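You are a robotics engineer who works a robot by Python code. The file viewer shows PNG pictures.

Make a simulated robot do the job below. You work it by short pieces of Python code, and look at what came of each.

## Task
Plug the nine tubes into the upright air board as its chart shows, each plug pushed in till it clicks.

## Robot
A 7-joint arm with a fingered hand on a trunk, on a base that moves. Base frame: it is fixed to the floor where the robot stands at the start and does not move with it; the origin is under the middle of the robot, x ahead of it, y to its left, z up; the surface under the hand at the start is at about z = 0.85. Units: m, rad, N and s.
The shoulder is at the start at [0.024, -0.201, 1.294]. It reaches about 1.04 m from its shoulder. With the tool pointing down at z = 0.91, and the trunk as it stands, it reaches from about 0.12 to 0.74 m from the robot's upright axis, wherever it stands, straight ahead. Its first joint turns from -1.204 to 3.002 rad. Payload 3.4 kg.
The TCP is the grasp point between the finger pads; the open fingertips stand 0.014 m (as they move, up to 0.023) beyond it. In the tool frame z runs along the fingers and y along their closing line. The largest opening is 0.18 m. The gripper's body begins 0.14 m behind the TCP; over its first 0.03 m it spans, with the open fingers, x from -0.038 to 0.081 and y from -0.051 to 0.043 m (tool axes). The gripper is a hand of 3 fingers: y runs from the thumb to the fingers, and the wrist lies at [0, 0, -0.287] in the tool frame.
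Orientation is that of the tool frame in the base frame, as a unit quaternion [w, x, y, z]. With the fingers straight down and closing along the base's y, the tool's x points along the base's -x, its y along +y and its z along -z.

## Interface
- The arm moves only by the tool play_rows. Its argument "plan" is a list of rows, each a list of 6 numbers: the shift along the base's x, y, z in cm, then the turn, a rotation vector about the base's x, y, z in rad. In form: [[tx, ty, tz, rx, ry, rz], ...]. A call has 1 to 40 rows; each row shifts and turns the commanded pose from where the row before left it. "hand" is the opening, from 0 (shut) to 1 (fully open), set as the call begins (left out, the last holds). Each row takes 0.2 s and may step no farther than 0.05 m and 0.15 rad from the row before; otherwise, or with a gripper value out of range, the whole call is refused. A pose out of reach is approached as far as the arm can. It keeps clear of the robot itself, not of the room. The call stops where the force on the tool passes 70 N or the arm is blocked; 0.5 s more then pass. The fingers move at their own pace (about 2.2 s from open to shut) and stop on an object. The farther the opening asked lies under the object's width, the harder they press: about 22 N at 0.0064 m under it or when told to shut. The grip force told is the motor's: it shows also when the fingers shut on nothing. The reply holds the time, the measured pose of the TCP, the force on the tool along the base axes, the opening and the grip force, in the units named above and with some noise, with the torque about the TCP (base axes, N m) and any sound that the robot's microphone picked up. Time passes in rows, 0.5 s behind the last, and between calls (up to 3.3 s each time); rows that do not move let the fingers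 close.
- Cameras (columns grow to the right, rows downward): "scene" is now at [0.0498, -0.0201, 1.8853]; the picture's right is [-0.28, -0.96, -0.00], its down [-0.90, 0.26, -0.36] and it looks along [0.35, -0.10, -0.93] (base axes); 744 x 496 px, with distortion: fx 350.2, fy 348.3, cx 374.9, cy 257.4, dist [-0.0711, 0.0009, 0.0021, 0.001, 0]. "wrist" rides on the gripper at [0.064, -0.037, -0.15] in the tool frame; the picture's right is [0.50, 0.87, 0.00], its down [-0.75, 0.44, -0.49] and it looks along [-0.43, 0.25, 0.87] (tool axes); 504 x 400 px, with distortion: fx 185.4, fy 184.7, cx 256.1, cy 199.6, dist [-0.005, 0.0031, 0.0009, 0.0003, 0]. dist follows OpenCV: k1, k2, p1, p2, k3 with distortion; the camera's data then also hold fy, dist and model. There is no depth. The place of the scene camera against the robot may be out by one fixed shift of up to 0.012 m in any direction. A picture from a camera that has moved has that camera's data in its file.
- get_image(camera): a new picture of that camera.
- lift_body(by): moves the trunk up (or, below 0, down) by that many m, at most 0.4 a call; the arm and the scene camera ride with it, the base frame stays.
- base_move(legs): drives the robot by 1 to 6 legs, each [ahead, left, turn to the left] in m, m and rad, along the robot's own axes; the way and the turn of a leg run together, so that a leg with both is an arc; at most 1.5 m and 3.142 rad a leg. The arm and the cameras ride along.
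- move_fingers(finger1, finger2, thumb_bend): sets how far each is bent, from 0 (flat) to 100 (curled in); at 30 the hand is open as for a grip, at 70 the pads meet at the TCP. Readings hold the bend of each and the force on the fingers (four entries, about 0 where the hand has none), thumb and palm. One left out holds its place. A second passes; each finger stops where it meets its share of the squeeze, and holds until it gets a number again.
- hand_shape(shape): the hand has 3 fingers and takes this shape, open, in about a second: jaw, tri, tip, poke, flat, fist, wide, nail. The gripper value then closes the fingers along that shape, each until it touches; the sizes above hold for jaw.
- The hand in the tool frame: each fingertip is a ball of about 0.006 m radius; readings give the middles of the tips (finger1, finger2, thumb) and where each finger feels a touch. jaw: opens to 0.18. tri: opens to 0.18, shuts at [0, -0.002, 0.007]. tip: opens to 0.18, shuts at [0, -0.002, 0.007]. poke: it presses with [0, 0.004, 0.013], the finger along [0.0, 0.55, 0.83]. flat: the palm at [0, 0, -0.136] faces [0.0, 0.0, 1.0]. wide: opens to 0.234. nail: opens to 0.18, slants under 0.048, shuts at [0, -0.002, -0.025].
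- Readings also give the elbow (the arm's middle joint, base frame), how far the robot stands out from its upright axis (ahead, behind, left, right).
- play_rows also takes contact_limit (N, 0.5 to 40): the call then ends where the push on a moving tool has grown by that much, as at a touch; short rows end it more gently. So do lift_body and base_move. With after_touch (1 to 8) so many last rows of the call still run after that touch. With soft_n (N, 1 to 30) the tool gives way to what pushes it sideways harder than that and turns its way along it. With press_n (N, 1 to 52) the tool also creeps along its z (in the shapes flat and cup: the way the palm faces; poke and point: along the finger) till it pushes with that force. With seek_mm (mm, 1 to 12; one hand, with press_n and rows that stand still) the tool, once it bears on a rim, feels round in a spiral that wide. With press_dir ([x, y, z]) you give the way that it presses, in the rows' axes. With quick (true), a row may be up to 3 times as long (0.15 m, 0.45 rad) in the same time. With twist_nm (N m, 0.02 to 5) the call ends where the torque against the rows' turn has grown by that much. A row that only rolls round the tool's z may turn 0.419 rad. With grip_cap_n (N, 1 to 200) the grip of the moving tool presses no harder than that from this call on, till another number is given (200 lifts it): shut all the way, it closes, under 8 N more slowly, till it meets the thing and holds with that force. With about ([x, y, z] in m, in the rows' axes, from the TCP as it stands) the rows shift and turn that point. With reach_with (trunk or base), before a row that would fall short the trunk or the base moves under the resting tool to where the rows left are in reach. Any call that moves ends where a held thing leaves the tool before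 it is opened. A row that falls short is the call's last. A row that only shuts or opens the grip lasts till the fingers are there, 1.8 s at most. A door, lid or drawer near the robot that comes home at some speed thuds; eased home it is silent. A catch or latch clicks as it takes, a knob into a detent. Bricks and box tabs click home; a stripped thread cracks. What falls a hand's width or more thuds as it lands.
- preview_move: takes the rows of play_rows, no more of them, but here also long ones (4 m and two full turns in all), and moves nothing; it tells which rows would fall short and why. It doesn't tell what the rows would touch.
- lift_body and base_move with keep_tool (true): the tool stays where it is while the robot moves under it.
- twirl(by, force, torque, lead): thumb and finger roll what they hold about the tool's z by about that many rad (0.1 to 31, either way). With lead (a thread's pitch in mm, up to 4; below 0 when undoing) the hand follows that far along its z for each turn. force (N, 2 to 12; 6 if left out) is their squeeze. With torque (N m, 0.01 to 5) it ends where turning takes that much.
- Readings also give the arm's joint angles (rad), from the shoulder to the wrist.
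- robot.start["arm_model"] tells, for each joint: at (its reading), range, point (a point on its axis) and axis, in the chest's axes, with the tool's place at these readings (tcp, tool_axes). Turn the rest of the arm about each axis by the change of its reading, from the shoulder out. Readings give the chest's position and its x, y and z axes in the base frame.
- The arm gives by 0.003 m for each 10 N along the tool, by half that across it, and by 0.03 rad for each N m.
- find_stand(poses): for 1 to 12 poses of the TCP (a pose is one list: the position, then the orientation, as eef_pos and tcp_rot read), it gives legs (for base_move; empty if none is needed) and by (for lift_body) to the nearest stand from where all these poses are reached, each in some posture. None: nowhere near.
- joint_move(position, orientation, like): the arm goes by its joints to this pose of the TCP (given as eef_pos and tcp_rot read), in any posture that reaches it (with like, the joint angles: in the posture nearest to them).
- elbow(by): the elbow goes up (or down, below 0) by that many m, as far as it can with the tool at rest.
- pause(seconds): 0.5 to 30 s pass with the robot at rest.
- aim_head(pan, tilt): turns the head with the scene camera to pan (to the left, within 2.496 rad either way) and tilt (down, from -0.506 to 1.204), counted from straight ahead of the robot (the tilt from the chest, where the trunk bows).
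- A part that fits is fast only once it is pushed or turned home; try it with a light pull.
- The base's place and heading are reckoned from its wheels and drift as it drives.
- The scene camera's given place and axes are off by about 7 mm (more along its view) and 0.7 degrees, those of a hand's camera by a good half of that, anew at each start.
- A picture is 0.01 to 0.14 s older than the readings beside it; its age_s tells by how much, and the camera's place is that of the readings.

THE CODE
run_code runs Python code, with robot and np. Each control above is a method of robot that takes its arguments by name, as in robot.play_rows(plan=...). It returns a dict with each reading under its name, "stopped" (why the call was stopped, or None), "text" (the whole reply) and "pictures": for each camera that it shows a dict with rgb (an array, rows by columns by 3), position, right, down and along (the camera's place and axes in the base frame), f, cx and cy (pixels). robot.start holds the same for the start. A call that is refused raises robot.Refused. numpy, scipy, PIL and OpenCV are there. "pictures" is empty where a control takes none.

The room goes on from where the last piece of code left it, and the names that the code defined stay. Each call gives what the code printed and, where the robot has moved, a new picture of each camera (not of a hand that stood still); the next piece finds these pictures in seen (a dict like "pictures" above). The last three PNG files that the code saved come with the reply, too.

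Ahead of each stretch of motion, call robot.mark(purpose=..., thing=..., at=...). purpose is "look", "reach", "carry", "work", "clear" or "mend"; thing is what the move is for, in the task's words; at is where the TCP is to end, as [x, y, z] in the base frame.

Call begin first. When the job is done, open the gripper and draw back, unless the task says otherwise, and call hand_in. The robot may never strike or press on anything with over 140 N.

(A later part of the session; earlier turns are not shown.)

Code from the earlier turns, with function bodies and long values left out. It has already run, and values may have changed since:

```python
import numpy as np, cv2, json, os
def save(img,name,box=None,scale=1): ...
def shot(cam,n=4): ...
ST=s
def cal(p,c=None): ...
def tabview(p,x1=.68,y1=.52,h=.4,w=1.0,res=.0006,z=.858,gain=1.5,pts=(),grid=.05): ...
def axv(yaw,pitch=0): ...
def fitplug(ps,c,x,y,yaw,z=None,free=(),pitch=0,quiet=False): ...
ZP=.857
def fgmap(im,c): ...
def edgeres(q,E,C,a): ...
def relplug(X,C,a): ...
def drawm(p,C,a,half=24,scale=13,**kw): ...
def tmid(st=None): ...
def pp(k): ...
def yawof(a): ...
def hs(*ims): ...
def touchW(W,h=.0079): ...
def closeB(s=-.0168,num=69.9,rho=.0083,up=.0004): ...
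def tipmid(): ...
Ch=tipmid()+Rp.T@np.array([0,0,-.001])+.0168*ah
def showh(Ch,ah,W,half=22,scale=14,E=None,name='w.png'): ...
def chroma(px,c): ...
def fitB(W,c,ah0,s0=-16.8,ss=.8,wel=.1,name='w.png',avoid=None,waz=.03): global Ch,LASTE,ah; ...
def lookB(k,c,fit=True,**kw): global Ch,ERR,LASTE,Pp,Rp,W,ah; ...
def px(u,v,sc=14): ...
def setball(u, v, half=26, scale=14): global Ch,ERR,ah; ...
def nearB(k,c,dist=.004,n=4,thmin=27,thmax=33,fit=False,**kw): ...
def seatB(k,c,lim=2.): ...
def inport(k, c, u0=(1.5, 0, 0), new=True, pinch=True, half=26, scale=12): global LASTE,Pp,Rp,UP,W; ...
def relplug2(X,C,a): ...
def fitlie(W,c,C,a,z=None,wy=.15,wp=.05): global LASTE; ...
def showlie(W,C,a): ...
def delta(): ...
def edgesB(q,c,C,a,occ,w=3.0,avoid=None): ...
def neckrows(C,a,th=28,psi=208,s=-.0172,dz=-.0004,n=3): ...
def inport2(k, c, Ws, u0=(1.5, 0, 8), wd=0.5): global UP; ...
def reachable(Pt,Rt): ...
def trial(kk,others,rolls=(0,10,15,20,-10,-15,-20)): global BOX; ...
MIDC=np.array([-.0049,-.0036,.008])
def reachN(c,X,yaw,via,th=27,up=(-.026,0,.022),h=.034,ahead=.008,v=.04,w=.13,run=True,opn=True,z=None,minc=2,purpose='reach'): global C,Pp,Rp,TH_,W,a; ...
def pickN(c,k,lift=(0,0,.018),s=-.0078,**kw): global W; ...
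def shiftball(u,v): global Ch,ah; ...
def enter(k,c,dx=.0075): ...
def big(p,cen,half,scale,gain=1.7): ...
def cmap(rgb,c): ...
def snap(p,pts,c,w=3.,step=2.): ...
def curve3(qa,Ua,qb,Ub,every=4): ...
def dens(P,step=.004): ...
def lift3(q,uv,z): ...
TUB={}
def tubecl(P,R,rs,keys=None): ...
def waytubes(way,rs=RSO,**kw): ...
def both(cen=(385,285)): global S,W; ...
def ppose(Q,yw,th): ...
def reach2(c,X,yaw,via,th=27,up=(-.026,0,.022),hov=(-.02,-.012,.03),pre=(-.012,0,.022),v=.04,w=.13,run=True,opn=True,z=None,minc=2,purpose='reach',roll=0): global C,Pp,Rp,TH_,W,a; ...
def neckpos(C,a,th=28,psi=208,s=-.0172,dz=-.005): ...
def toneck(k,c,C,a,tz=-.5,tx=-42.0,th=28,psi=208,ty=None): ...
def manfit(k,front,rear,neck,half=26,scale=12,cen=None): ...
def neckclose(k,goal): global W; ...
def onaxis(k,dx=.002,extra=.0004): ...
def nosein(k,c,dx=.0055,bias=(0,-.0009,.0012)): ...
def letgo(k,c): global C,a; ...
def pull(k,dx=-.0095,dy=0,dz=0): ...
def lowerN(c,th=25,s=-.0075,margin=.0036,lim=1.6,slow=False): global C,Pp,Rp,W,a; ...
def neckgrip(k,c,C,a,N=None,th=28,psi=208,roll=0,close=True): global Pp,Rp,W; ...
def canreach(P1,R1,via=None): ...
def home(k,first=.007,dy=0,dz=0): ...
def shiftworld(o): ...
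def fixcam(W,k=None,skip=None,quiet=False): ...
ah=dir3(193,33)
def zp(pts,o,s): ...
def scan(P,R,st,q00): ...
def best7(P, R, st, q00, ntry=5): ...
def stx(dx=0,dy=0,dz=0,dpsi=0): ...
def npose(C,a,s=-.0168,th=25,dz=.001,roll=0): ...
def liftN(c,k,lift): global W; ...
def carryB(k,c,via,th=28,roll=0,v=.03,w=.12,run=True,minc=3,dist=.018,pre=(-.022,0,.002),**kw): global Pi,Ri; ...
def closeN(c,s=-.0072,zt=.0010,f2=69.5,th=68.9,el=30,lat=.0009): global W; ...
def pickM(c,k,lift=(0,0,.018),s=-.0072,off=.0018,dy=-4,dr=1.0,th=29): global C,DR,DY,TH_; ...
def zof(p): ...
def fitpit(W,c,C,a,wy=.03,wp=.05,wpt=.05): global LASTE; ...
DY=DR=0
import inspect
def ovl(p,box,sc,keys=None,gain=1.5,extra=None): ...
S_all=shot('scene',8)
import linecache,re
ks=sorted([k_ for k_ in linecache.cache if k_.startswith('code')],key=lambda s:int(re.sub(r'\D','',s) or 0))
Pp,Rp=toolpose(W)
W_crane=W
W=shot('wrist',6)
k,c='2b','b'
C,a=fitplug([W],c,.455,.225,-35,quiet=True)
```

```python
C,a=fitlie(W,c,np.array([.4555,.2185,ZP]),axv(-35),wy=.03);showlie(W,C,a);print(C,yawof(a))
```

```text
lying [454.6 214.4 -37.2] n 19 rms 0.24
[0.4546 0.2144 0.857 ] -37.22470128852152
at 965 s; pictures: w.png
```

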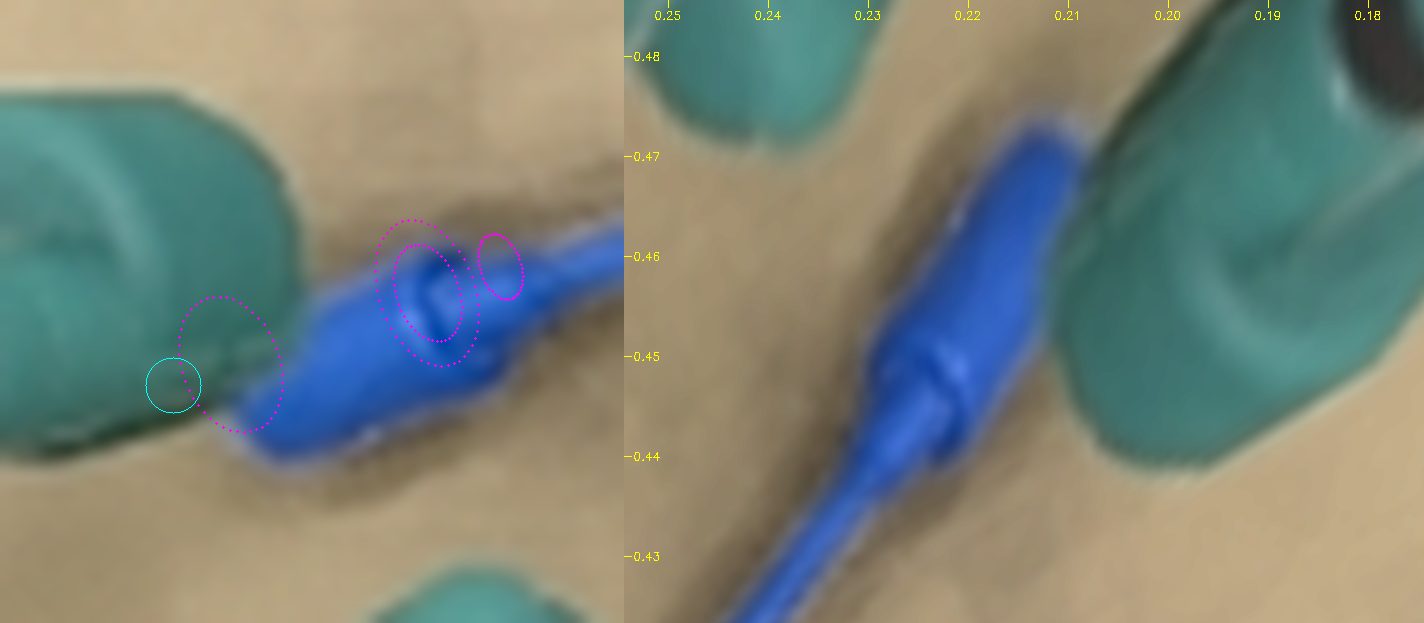

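```python
C,a=np.array([.4548,.2188,ZP]),axv(-35.5); showlie(W,C,a)
```

```text
at 965 s; pictures: w.png
```

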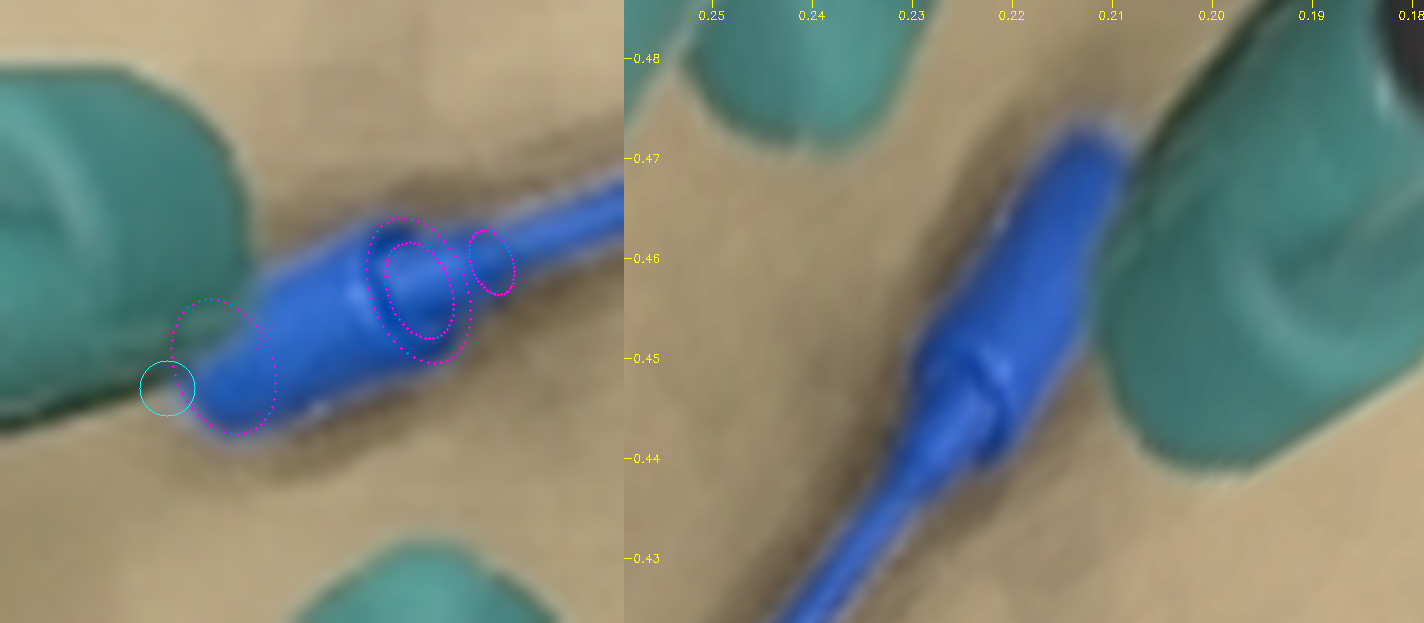

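```python
C=np.array([.4543,.2194,ZP]);ok=pickM(c,k,lift=(-.004,.003,.018));print(ok)
```

```text
move [ 14.9  -4.7 -23.9] [ 0.6 -0.8 -3.6] tPb 40.3 #34
  F 0.1 0.1 2.0 tips [[-38.6, -21.9, -70.0], [-15.9, 8.7, 8.0], [-0.5, -20.1, 8.0]] touch [None, None, [4.0, -21.8, 15.2]] ft [0.6, 0.3, 1.4] t 969.2 stopped in row 10: the force on the tool changed by as much as was asked; the commanded pose now lies on the row's line, as far along as the tool got []
  tip heights (eef) [93.4  8.9  8.2]
  touch z corr 0.9
lying [447.6 219.4 -50.5] n 17 rms 0.17
  tips rel plug [[-1.4, 22.9, 1.7], [4.2, -9.3, 0.9]] closed mid [-2.0, 6.5, -0.6]
CHECK before closing
False
at 969 s; pictures: scene, wrist, w.png
```

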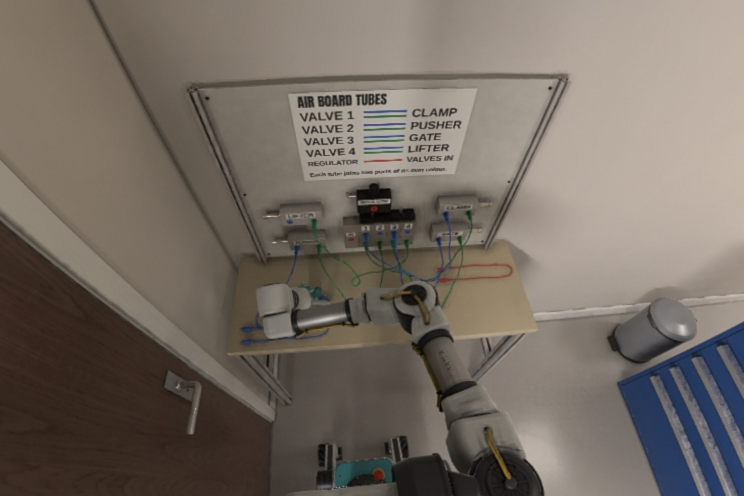

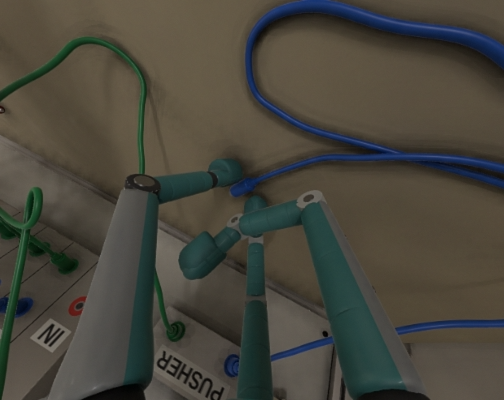

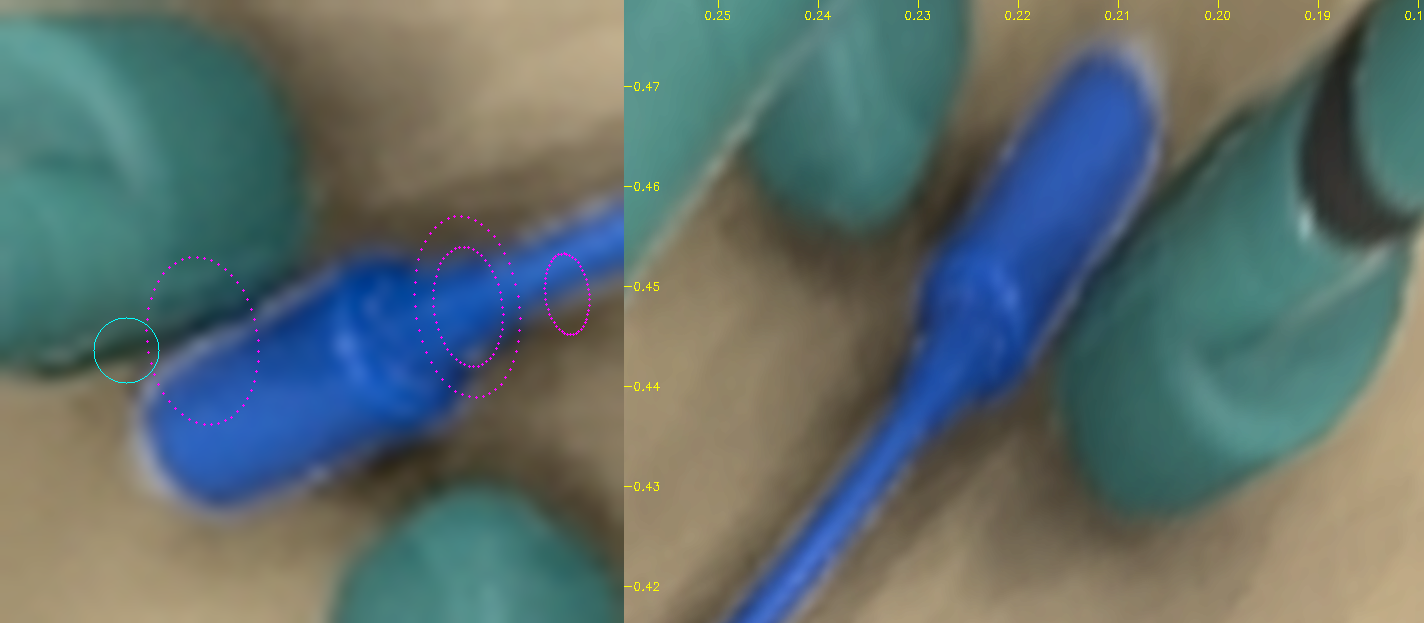

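```python
C,a=fitlie(W,c,np.array([.4555,.2185,ZP]),axv(-34),wy=.1,wp=.2);showlie(W,C,a);f=np.array(ST['fingertips'])
print('  tips rel plug',relplug(Pp+f[1:]@Rp.T,C,a).tolist(),'closed mid',relplug(Pp+Rp@MIDC,C,a).tolist())
```

```text
lying [452.4 215.  -43.2] n 16 rms 0.24
  tips rel plug [[-5.0, 22.8, 1.7], [-3.6, -9.8, 0.9]] closed mid [-7.7, 6.7, -0.6]
at 969 s; pictures: w.png
```

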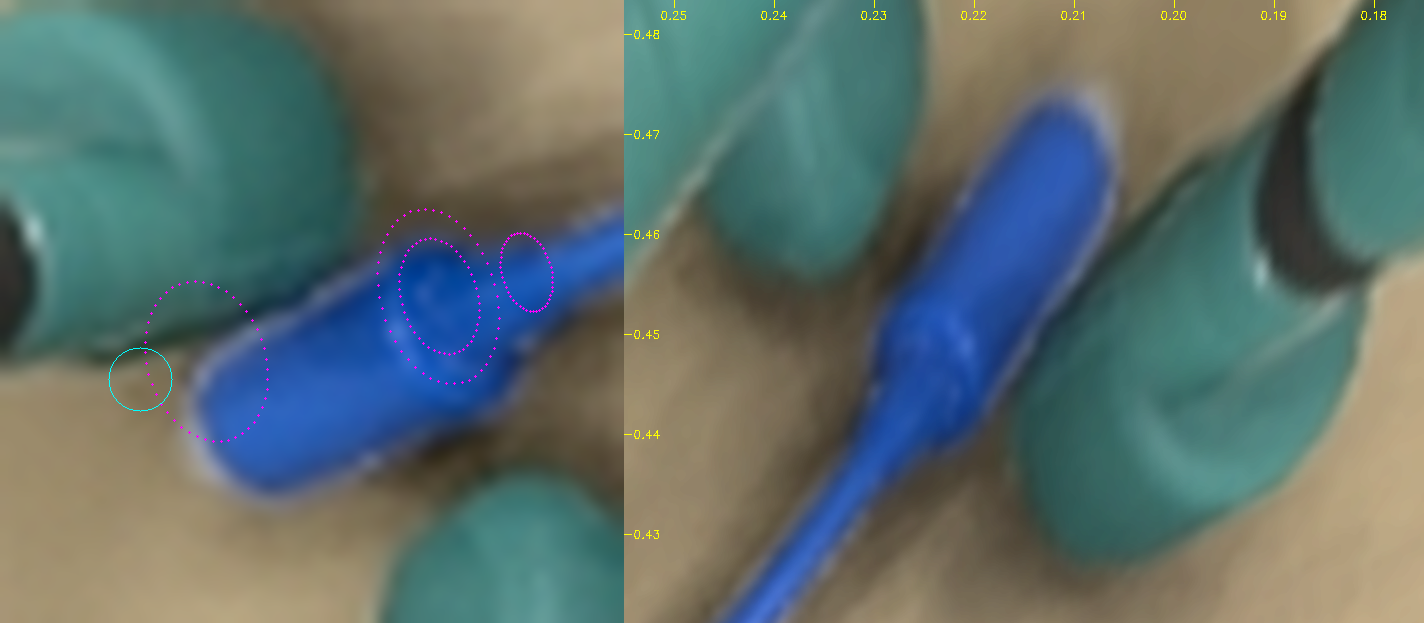

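```python
q=cal(W);C0,a0=np.array([.4555,.2185,ZP]),axv(-34);occ=~fgmap(q['rgb'],c)[1]
E=edgesB(q,c,C0,a0,occ,w=4.5);print(E.round(1),edgeres(q,E,C0,a0).round(1))
save(hs(drawm(W,C0,a0,24,13),cv2.resize(occ[163:211,217:265].astype(np.uint8)*255,None,fx=13,fy=13,interpolation=cv2.INTER_NEAREST)[...,None].repeat(3,2)),'w.png')
```

```text
[[  0.  243.9 179.2]
 [  0.  244.4 178.6]
 [  0.  245.1 178.1]
 [  0.  245.8 177.7]
 [  0.  246.5 177.4]
 [  0.  247.4 177.3]
 [  0.  248.3 177.4]
 [  0.  249.3 177.5]
 [  0.  250.3 177.8]
 [  0.  253.8 177.5]] [3.5 3.8 3.9 4.  3.9 3.6 3.1 2.5 1.8 2.6]
at 969 s; pictures: w.png
```

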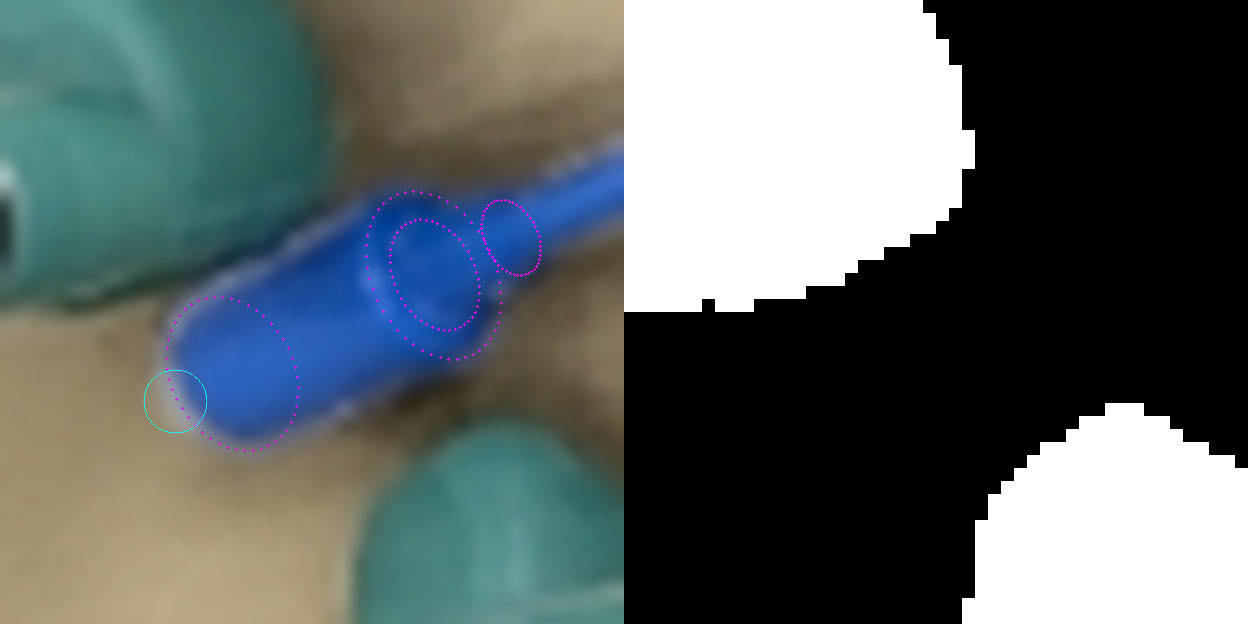

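```python
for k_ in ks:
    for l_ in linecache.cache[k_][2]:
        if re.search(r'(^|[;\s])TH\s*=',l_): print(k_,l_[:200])
import dis
def gl_used(fn):
    out=set()
    def walk(co):
        for ins in dis.get_instructions(co):
            if ins.opname=='LOAD_GLOBAL': out.add(ins.argval)
        for cc in co.co_consts:
            if hasattr(cc,'co_code'): walk(cc)
    walk(fn.__code__);return out
used={}
for n_,fn in list(globals().items()):
    if inspect.isfunction(fn) and fn.__code__.co_filename.startswith('code'):
        for g_ in gl_used(fn): used.setdefault(g_,[]).append(n_)
mine='names n nm p j r qw qs Uw Us cv Q yw th P_ R_ t P R Pq Rq aq lq sl v1 v2 M way best l1 a1 l2 a2 pts m H X i res Qp dr_ sk a_ bm back ms h rr YW TH ok f T S_all Pt Rt dP ks src W1 Uw2 qs_ Us2 Usl KEY q Qe C0 a0 occ E k_ v'.split()
print({g_:used[g_] for g_ in mine if g_ in used})
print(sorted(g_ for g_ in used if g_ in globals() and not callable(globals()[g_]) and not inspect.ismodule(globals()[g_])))
```

```text
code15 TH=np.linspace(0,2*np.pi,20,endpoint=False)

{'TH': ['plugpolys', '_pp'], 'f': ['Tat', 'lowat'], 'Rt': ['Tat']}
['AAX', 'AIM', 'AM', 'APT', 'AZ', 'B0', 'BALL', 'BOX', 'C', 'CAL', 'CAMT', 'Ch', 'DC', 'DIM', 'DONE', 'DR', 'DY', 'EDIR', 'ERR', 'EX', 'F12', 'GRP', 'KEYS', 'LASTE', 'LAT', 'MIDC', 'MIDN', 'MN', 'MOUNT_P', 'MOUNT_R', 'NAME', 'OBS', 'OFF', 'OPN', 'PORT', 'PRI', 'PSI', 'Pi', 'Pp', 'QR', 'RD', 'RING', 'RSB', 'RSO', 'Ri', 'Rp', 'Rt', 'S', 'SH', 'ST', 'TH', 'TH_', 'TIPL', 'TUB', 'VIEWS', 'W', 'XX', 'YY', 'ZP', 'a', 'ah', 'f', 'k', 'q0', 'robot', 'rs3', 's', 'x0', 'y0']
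at 969 s; pictures: none, as the robot has not moved
```

```python
TH=np.linspace(0,2*np.pi,20,endpoint=False)
C,a=fitlie(W,c,np.array([.4555,.2185,ZP]),axv(-34));showlie(W,C,a);f=np.array(ST['fingertips'])
print('  tips rel plug',relplug(Pp+f[1:]@Rp.T,C,a).tolist(),'closed mid',relplug(Pp+Rp@MIDC,C,a).tolist())
print(fitpit(W,c,C,a))
```

```text
lying [454.5 218.4 -34.5] n 67 rms 0.39
  tips rel plug [[-1.3, 19.3, 1.7], [-4.8, -13.2, 0.9]] closed mid [-6.4, 3.8, -0.6]
pitched [453.9 218.5 -33.4  -2.9] n 64 rms 0.33
(array([0.4539, 0.2185, 0.8576]), array([ 0.8339, -0.5495, -0.0514]))
at 969 s; pictures: w.png
```

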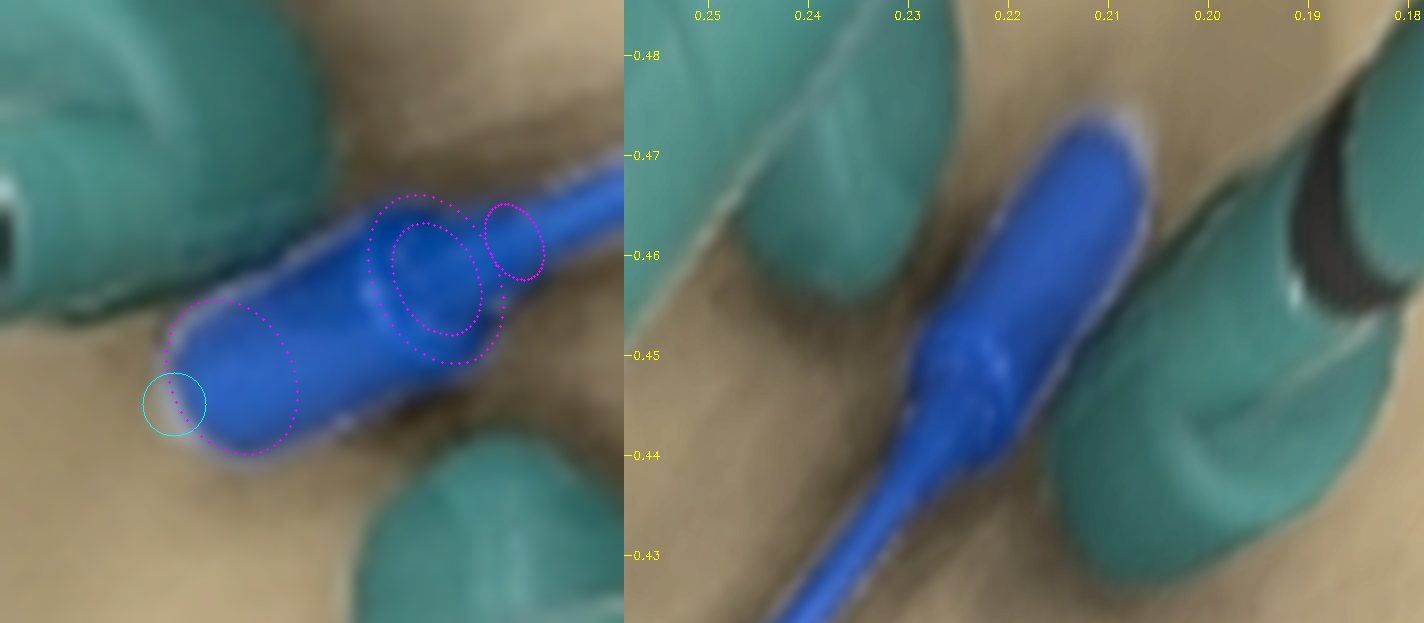

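```python
def finishpick(c,k,lift,s=-.0072,dy=-4,th=29):
    global DY
    DY=dy
    try: closeN(c,s=s,el=th,zt=.0012)
    finally: DY=0
    F=ST['finger forces'];sp=(tmid()-Ch)@ah*1e3 if tmid() is not None else 99
    if min(F[1],F[4])<7.5 or abs(F[1]-F[4])>1.3 or not -8.8<sp<-4: print('CHECK pinch',sp);return False
    liftN(c,k,lift);return True
print(finishpick(c,k,(-.004,.003,.018),dy=-5))
```

```text
shift [-2.3 -1.9  2.2]
  F 0.1 8.0 8.3 tips [[-38.6, -21.9, -70.0], [-9.0, 7.5, 7.4], [0.4, -11.3, 8.0]] touch [None, [-7.6, 4.8, 8.1], [-1.8, -7.7, 8.0]] ft [0.24, -0.43, 1.27] t 971.0  []
  tip heights (eef) [94.9  8.2  7.4]
[100.0, 68.0, 68.0]
inhand az 201.2 el 30.6 pinch at [-5.4  2.   0.4] ball [-24.  -11.1  21.3] n 36 rms 0.18
  contact offset: forward 0.4 down 0.2 | tips apart 21.0 touches apart 13.8
  F 0.0 7.8 7.9 tips [[-38.6, -21.9, -70.0], [-8.5, 6.3, 8.2], [0.4, -11.3, 8.0]] touch [None, [-5.8, 3.8, 9.4], [-1.2, -7.1, 8.6]] ft [0.3, 0.6, 1.0] t 972.2  []
inhand az 197.7 el 31.2 pinch at [-5.9  1.2  0.3] ball [-23.9  -9.4  22.6] n 38 rms 0.28
  contact offset: forward -0.2 down 1.2 | tips apart 19.7 touches apart 11.9
True
at 972 s; pictures: scene, wrist, w.png
```

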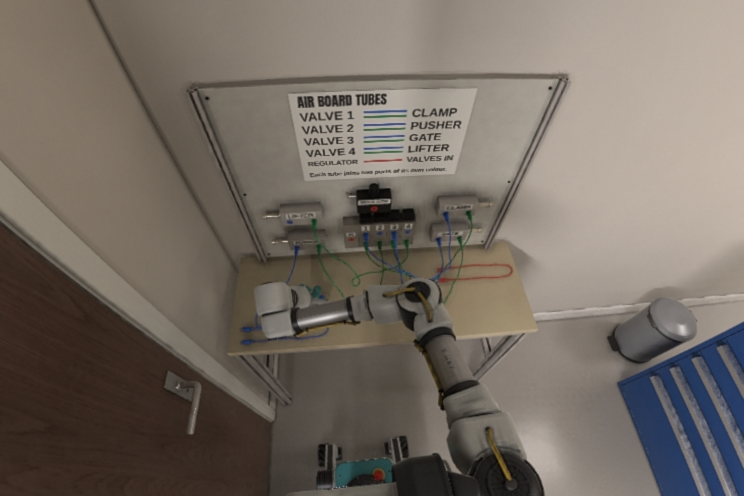

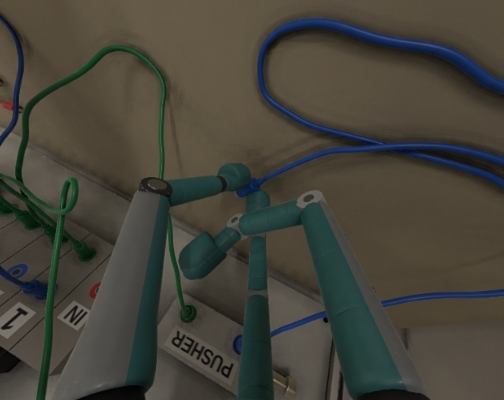

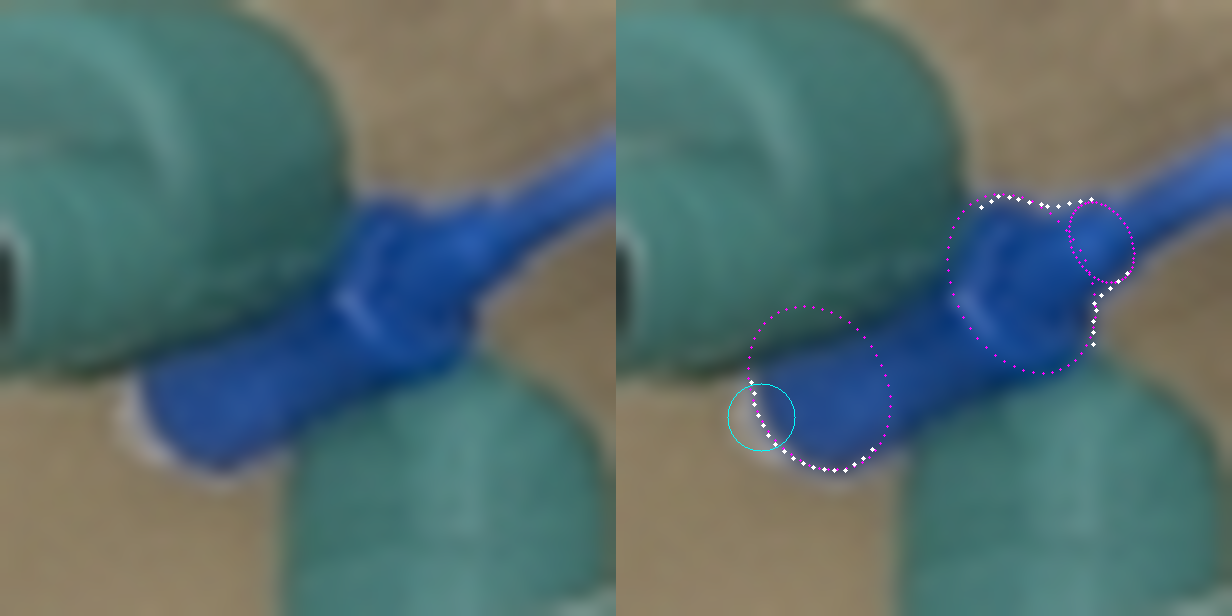

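```python
save(ovl(S_all,(340,205,480,320),7,gain=1.5),'s.png');save(ovl(W_crane,(0,0,170,200),5,gain=1.9),'w.png')
```

```text
at 972 s; pictures: s.png, w.png
```

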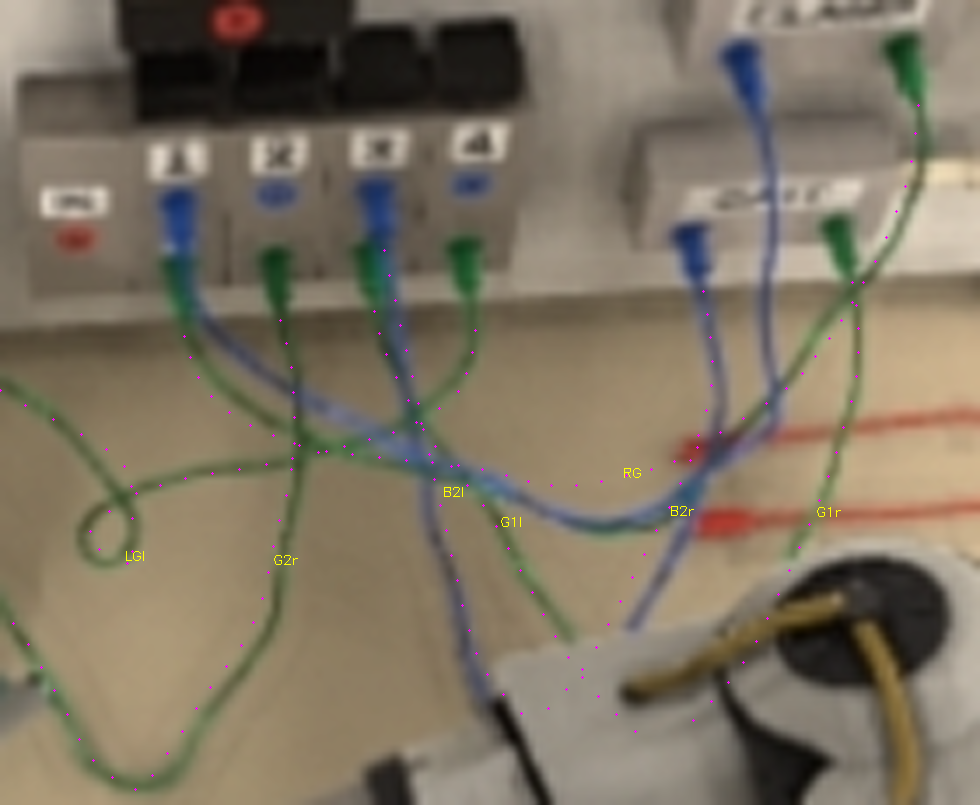

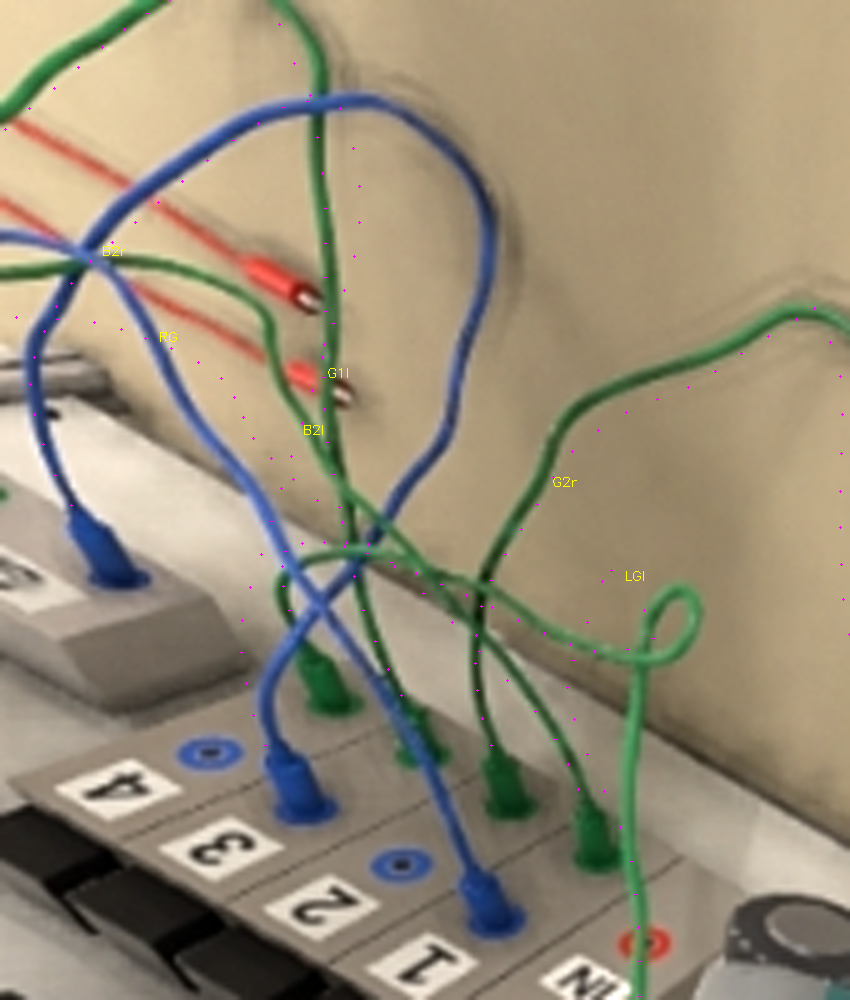

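```python
Ua=snap(W_crane,zp([(470,865),(440,790),(400,715),(350,645),(320,603),(285,555),(250,485),(200,425),(160,350),(125,290),(85,255),(20,237)],(0,0),5),'b',w=1.5,step=1.5)
Ub=snap(S_all,zp([(180,260),(192,300),(225,340),(280,385),(350,420),(415,450),(480,480),(540,512),(600,526),(660,508),(710,470),(760,440),(778,400),(768,330),(773,230),(770,150),(755,110)],(340,205),7),'b',w=1.,step=1.)
cv=curve3(cal(W_crane),Ua,cal(S_all),Ub,every=5);print(cv.round(1))
```

```text
[[  93.5  172.6  555.6   63.7 1023.7    0.     1.6]
 [  90.6  165.7  539.5   61.8 1022.3    0.1    1.5]
 [  87.8  158.8  528.3   56.2 1018.9    0.1    1.5]
 [  84.8  151.9  519.5   48.8 1014.8    0.     1.5]
 [  80.9  145.5  511.4   41.  1012.3    0.     1.6]
 [  77.   139.1  504.    33.  1009.5    0.     1.6]
 [  72.7  133.   497.8   24.2 1007.1    0.     1.8]
 [  68.2  127.   491.9   15.3 1004.7    0.     1.8]
 [  63.9  120.8  486.8    5.6 1001.8    0.     2. ]
 [  59.3  114.8  482.1   -4.2  999.     0.1    2.1]
 [  55.7  108.3  477.2  -14.3  994.6    0.1    2. ]
 [  52.5  101.5  473.1  -26.   988.6    0.     2.2]
 [  48.4   95.3  468.8  -36.2  984.8    0.     2.2]
 [  43.6   89.5  464.7  -46.2  982.6    0.     2.6]
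 [  38.8   83.8  461.1  -56.7  979.9    0.     2.4]
 [  34.9   77.3  457.3  -68.   975.2    0.1    2.2]
 [  31.7   70.5  452.8  -78.9  969.4    0.     2.2]
 [  28.2   63.7  449.4  -91.8  963.3    0.     2.8]
 [  24.3   57.5  443.5  -98.3  960.9    1.     1.5]
 [  19.1   51.8  437.  -101.9  962.     2.1    1.5]
 [  12.4   49.1  434.5 -105.3  966.8    1.7    1.8]
 [   5.    47.2  433.1 -108.6  972.8    0.9    2. ]]
at 972 s; pictures: none, as the robot has not moved
```

```python
TUB['RB']=dens(np.r_[cv[:18,2:5]/1e3,[(.452,-.125,.958),(.47,-.16,.975),(.495,-.18,1.01),(.515,-.185,1.06),(.535,-.183,1.093),(.556,-.18,1.104)]])
LBl_old=TUB.pop('LBl')
via=[((.405,.243,.925),.1),((.378,.215,1.01),.35),((.392,.12,1.06),.65),((.46,.035,1.062),.9)]
carryB(k,c,via,th=29,roll=0,s0=-6,ss=.4,wel=.08,waz=.05,dist=.014,pre=(-.02,0,.008),v=.028,run=False)
```

```text
way: 19 rows, least clearance t3b 15.4 #43 at row 18 | every row is in reach
  tubes {'B2l': (22.4, 44, 18)}
at hole p3b 15.6 #46 home valves 5.9 #21 sight [ 0.77  0.26 -0.59] [0.542 0.015 1.036]
NOT RUN
at 972 s; pictures: scene, wrist
```

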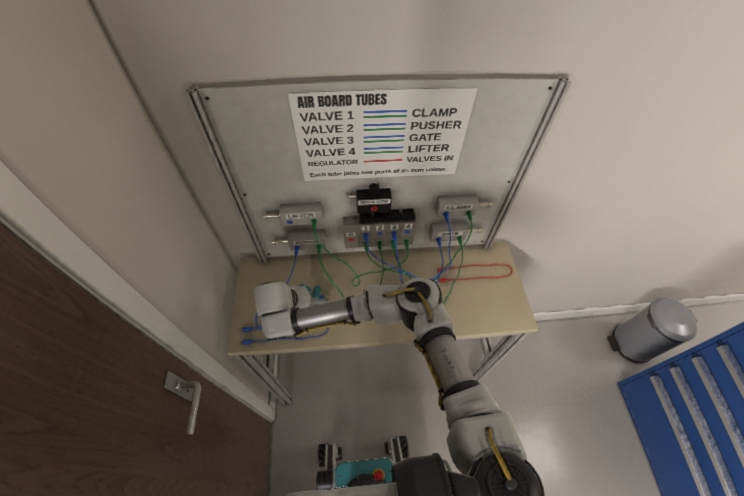

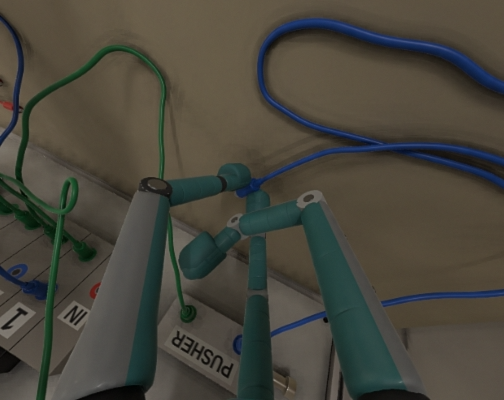

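```python
via=[((.405,.243,.925),.05),((.378,.215,1.01),.2),((.392,.12,1.06),.5),((.46,.035,1.062),.85)]
carryB(k,c,via,th=29,roll=0,s0=-6,ss=.4,wel=.08,waz=.05,dist=.014,pre=(-.02,0,.008),v=.028)
```

```text
way: 19 rows, least clearance t3b 15.4 #43 at row 18 | every row is in reach
  tubes {'B2l': (22.4, 44, 18)}
at hole p3b 15.6 #46 home valves 5.9 #21 sight [ 0.77  0.26 -0.59] [0.542 0.015 1.036]
  F 0.0 7.4 7.4 tips [[-38.6, -21.9, -70.0], [-7.6, 6.8, 7.0], [0.4, -11.3, 8.0]] touch [None, [-4.5, 3.8, 8.8], [-0.2, -8.4, 9.1]] ft [-0.3, 0.0, -0.5] t 976.5  []
[1.667, 0.651, -1.775, 1.89, 1.082, -1.262, -0.524]
portfit n 40 r 9.35 rms 0.15
fixcam ['Lg', 'Rr', '4b', '4g', '2b'] [-0.75  2.63  0.88  0.15  0.11  0.23] res px 0.36
inhand az 193.5 el 30.4 pinch at [-6.   0.2  0.1] ball [-23.9  -7.7  22.1] n 20 rms 0.18
ball-port [-15.9  -1.8   4.6] plug yaw 3.8 pitch -1.5
at 977 s; pictures: scene, wrist, w.png
```

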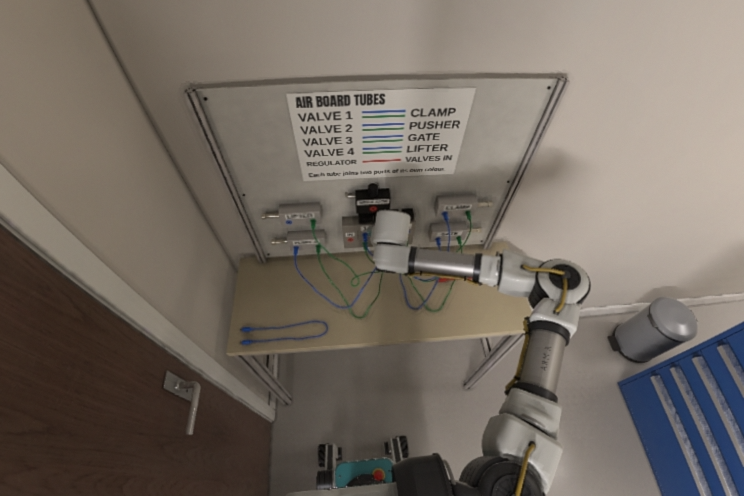

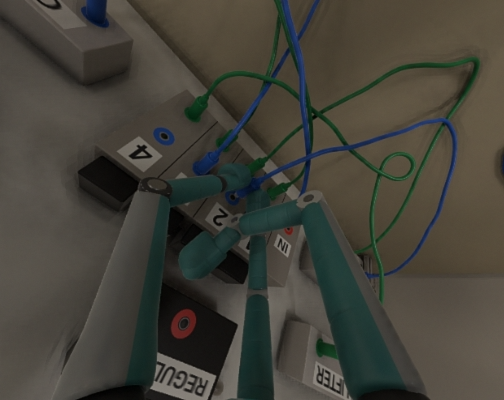

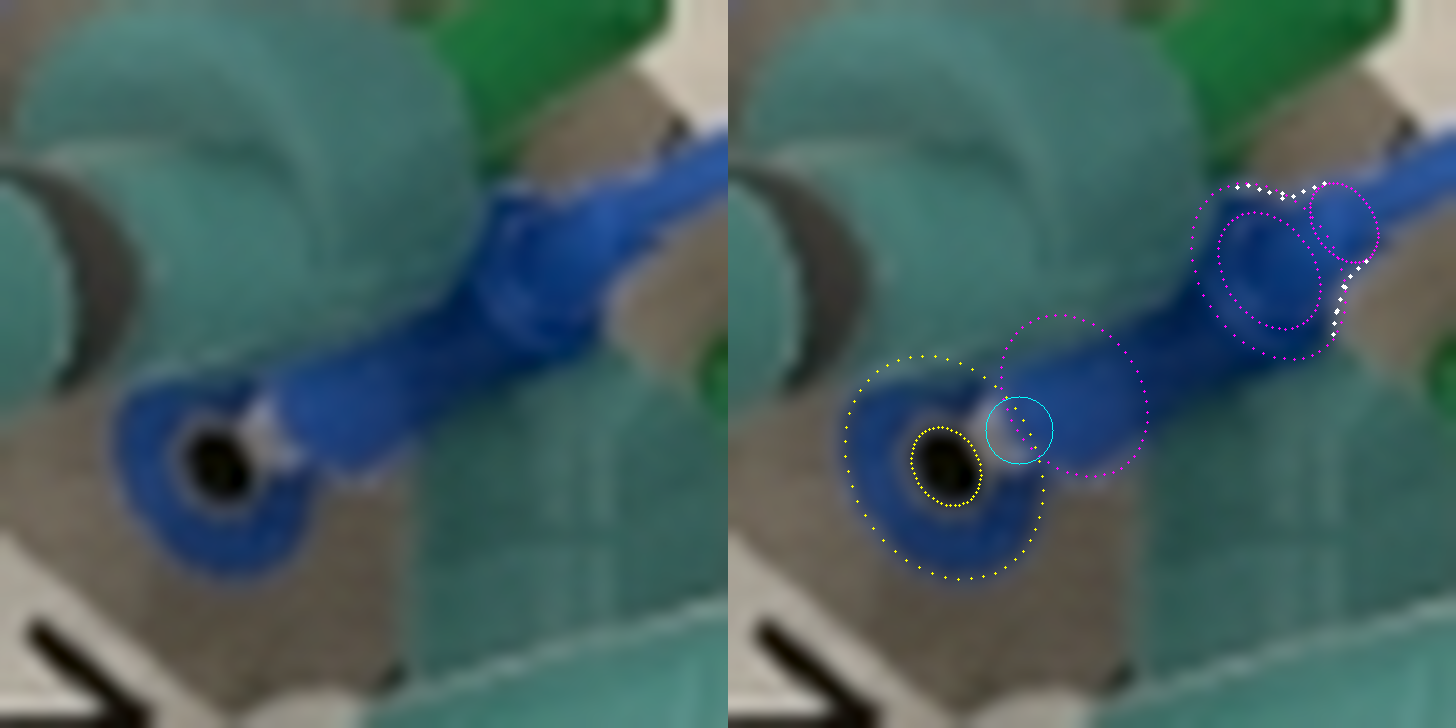

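```python
setball(284,432);nearB(k,c,thmin=27,thmax=33,n=4);pp(k)
```

```text
setball: shift [-0.4 -0.5 -0.1] ball-port [-15.6  -2.2   5. ] yaw 3.0 pitch -0.8
move [10.8  3.  -3.1] tilt 29.7 clear 5 mm in valves 12.1 #21
  F 0.0 7.5 7.4 tips [[-38.6, -21.9, -70.0], [-7.6, 6.8, 7.0], [0.4, -11.3, 8.0]] touch [None, [-3.5, 3.9, 8.4], [0.4, -7.5, 9.0]] ft [0.1, 0.6, -0.2] t 978.2  []
portfit n 31 r 9.31 rms 0.10
fixcam ['Rr', '1g', '4b', '4g', '2b'] [-0.21  1.77  0.6   0.3   0.08  0.31] res px 0.22
ball-port [-5.  -0.7  2. ] plug yaw 0.6 pitch 0.0
  port - pinch [32.   0.5 -1.9] tilt 29.8
at 978 s; pictures: scene, wrist, w.png
```

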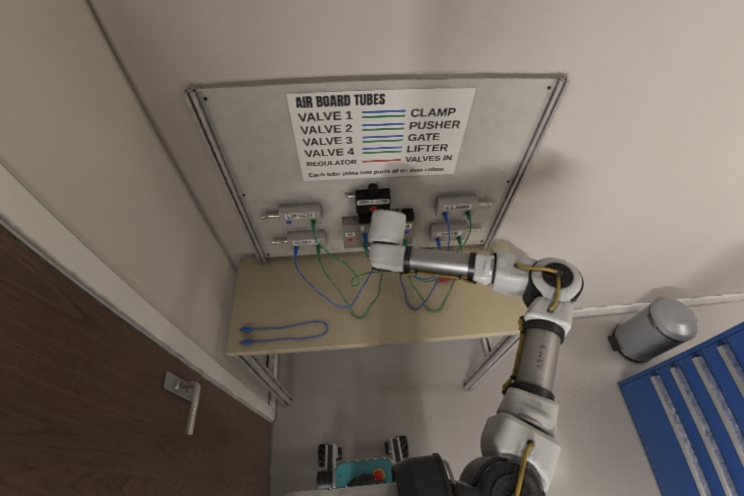

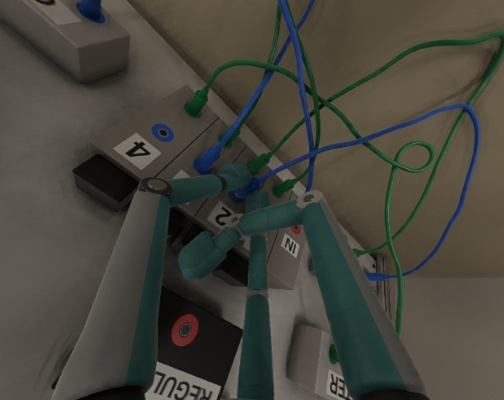

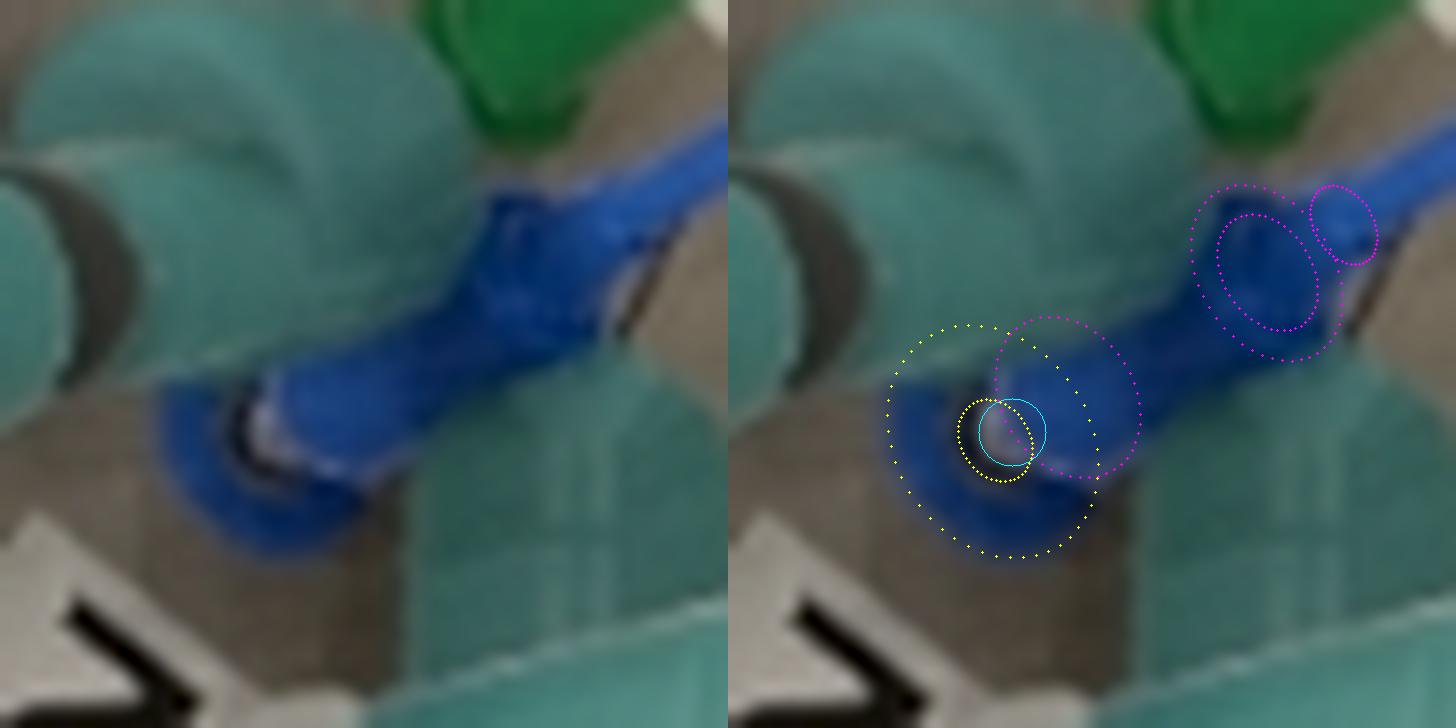

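```python
nosein(k,c,dx=.0052,bias=(0,-.0002,.0011))
```

```text
nose in [ 3.4  0.7 -2. ]
  F 0.0 0.1 0.1 tips [[-38.6, -21.9, -70.0], [-6.7, 3.7, 6.6], [0.4, -11.3, 8.0]] touch [None, None, None] ft [0.1, -1.0, -0.4] t 979.4 stopped in row 5: the held thing left the tool; the commanded pose is now the measured one []
in port: dep 0.5 yaw 0.0 pitch 0.0 n 0 tips rel [[-6.1, 7.0, 3.2], [-7.9, -9.3, 0.8]] 
Traceback (most recent call last):
  File "code587", line 1, in <module>
    nosein(k,c,dx=.0052,bias=(0,-.0002,.0011))
    ~~~~~~^^^^^^^^^^^^^^^^^^^^^^^^^^^^^^^^^^^^
  File "code365", line 4, in nosein
    r=inport(k,c,(0.5,0,0),wd=.3);return pp(k)
                                         ~~^^^
  File "code152", line 3, in pp
    v=PORT[k]-(Pp+Rp@tmid());print('  port - pinch',(v*1e3).round(1),'tilt %.1f'%np.rad2deg(np.arcsin(Rp[0,2])));return v
                  ~~^~~~~~~
ValueError: matmul: Input operand 1 does not have enough dimensions (has 0, gufunc core with signature (n?,k),(k,m?)->(n?,m?) requires 1)
at 981 s; pictures: scene, wrist, w.png
```

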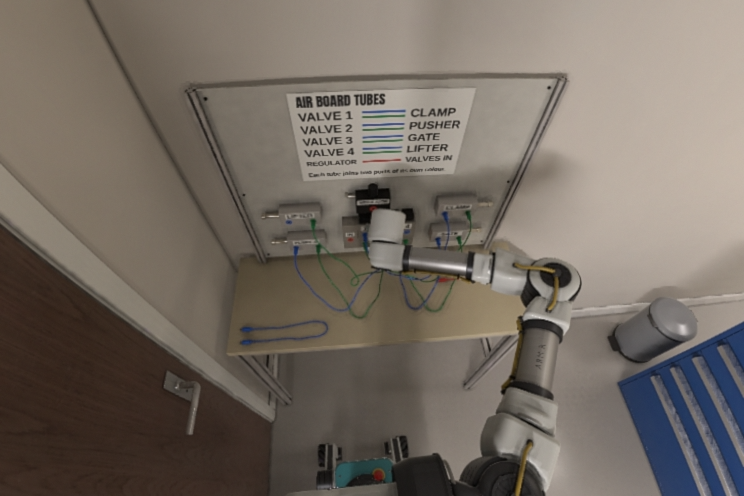

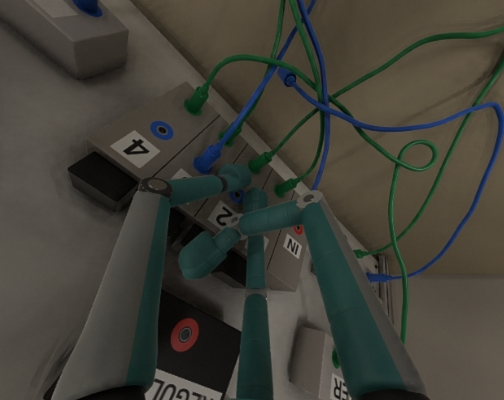

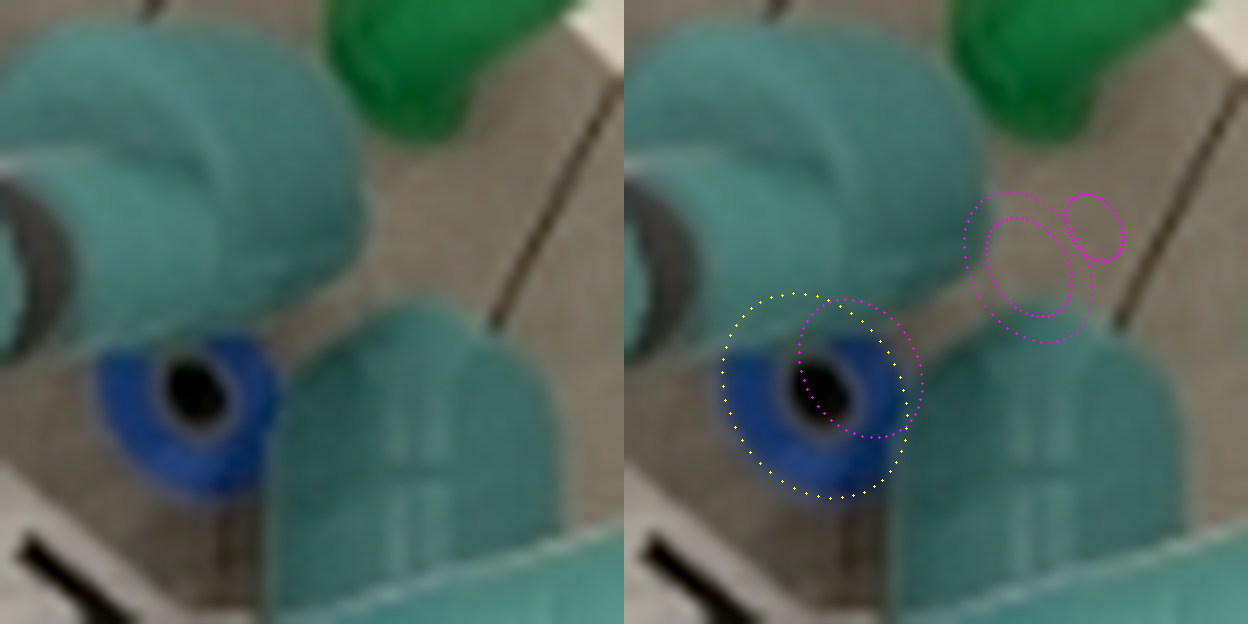

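```python
W=shot('wrist',6);S=shot('scene',8);W_drop=W
save(ovl(W,(190,0,504,200),4,keys=[],gain=1.9),'w.png');save(ovl(S,(285,225,465,330),7,keys=[],gain=1.5),'s.png')
```

```text
at 981 s; pictures: w.png, s.png
```

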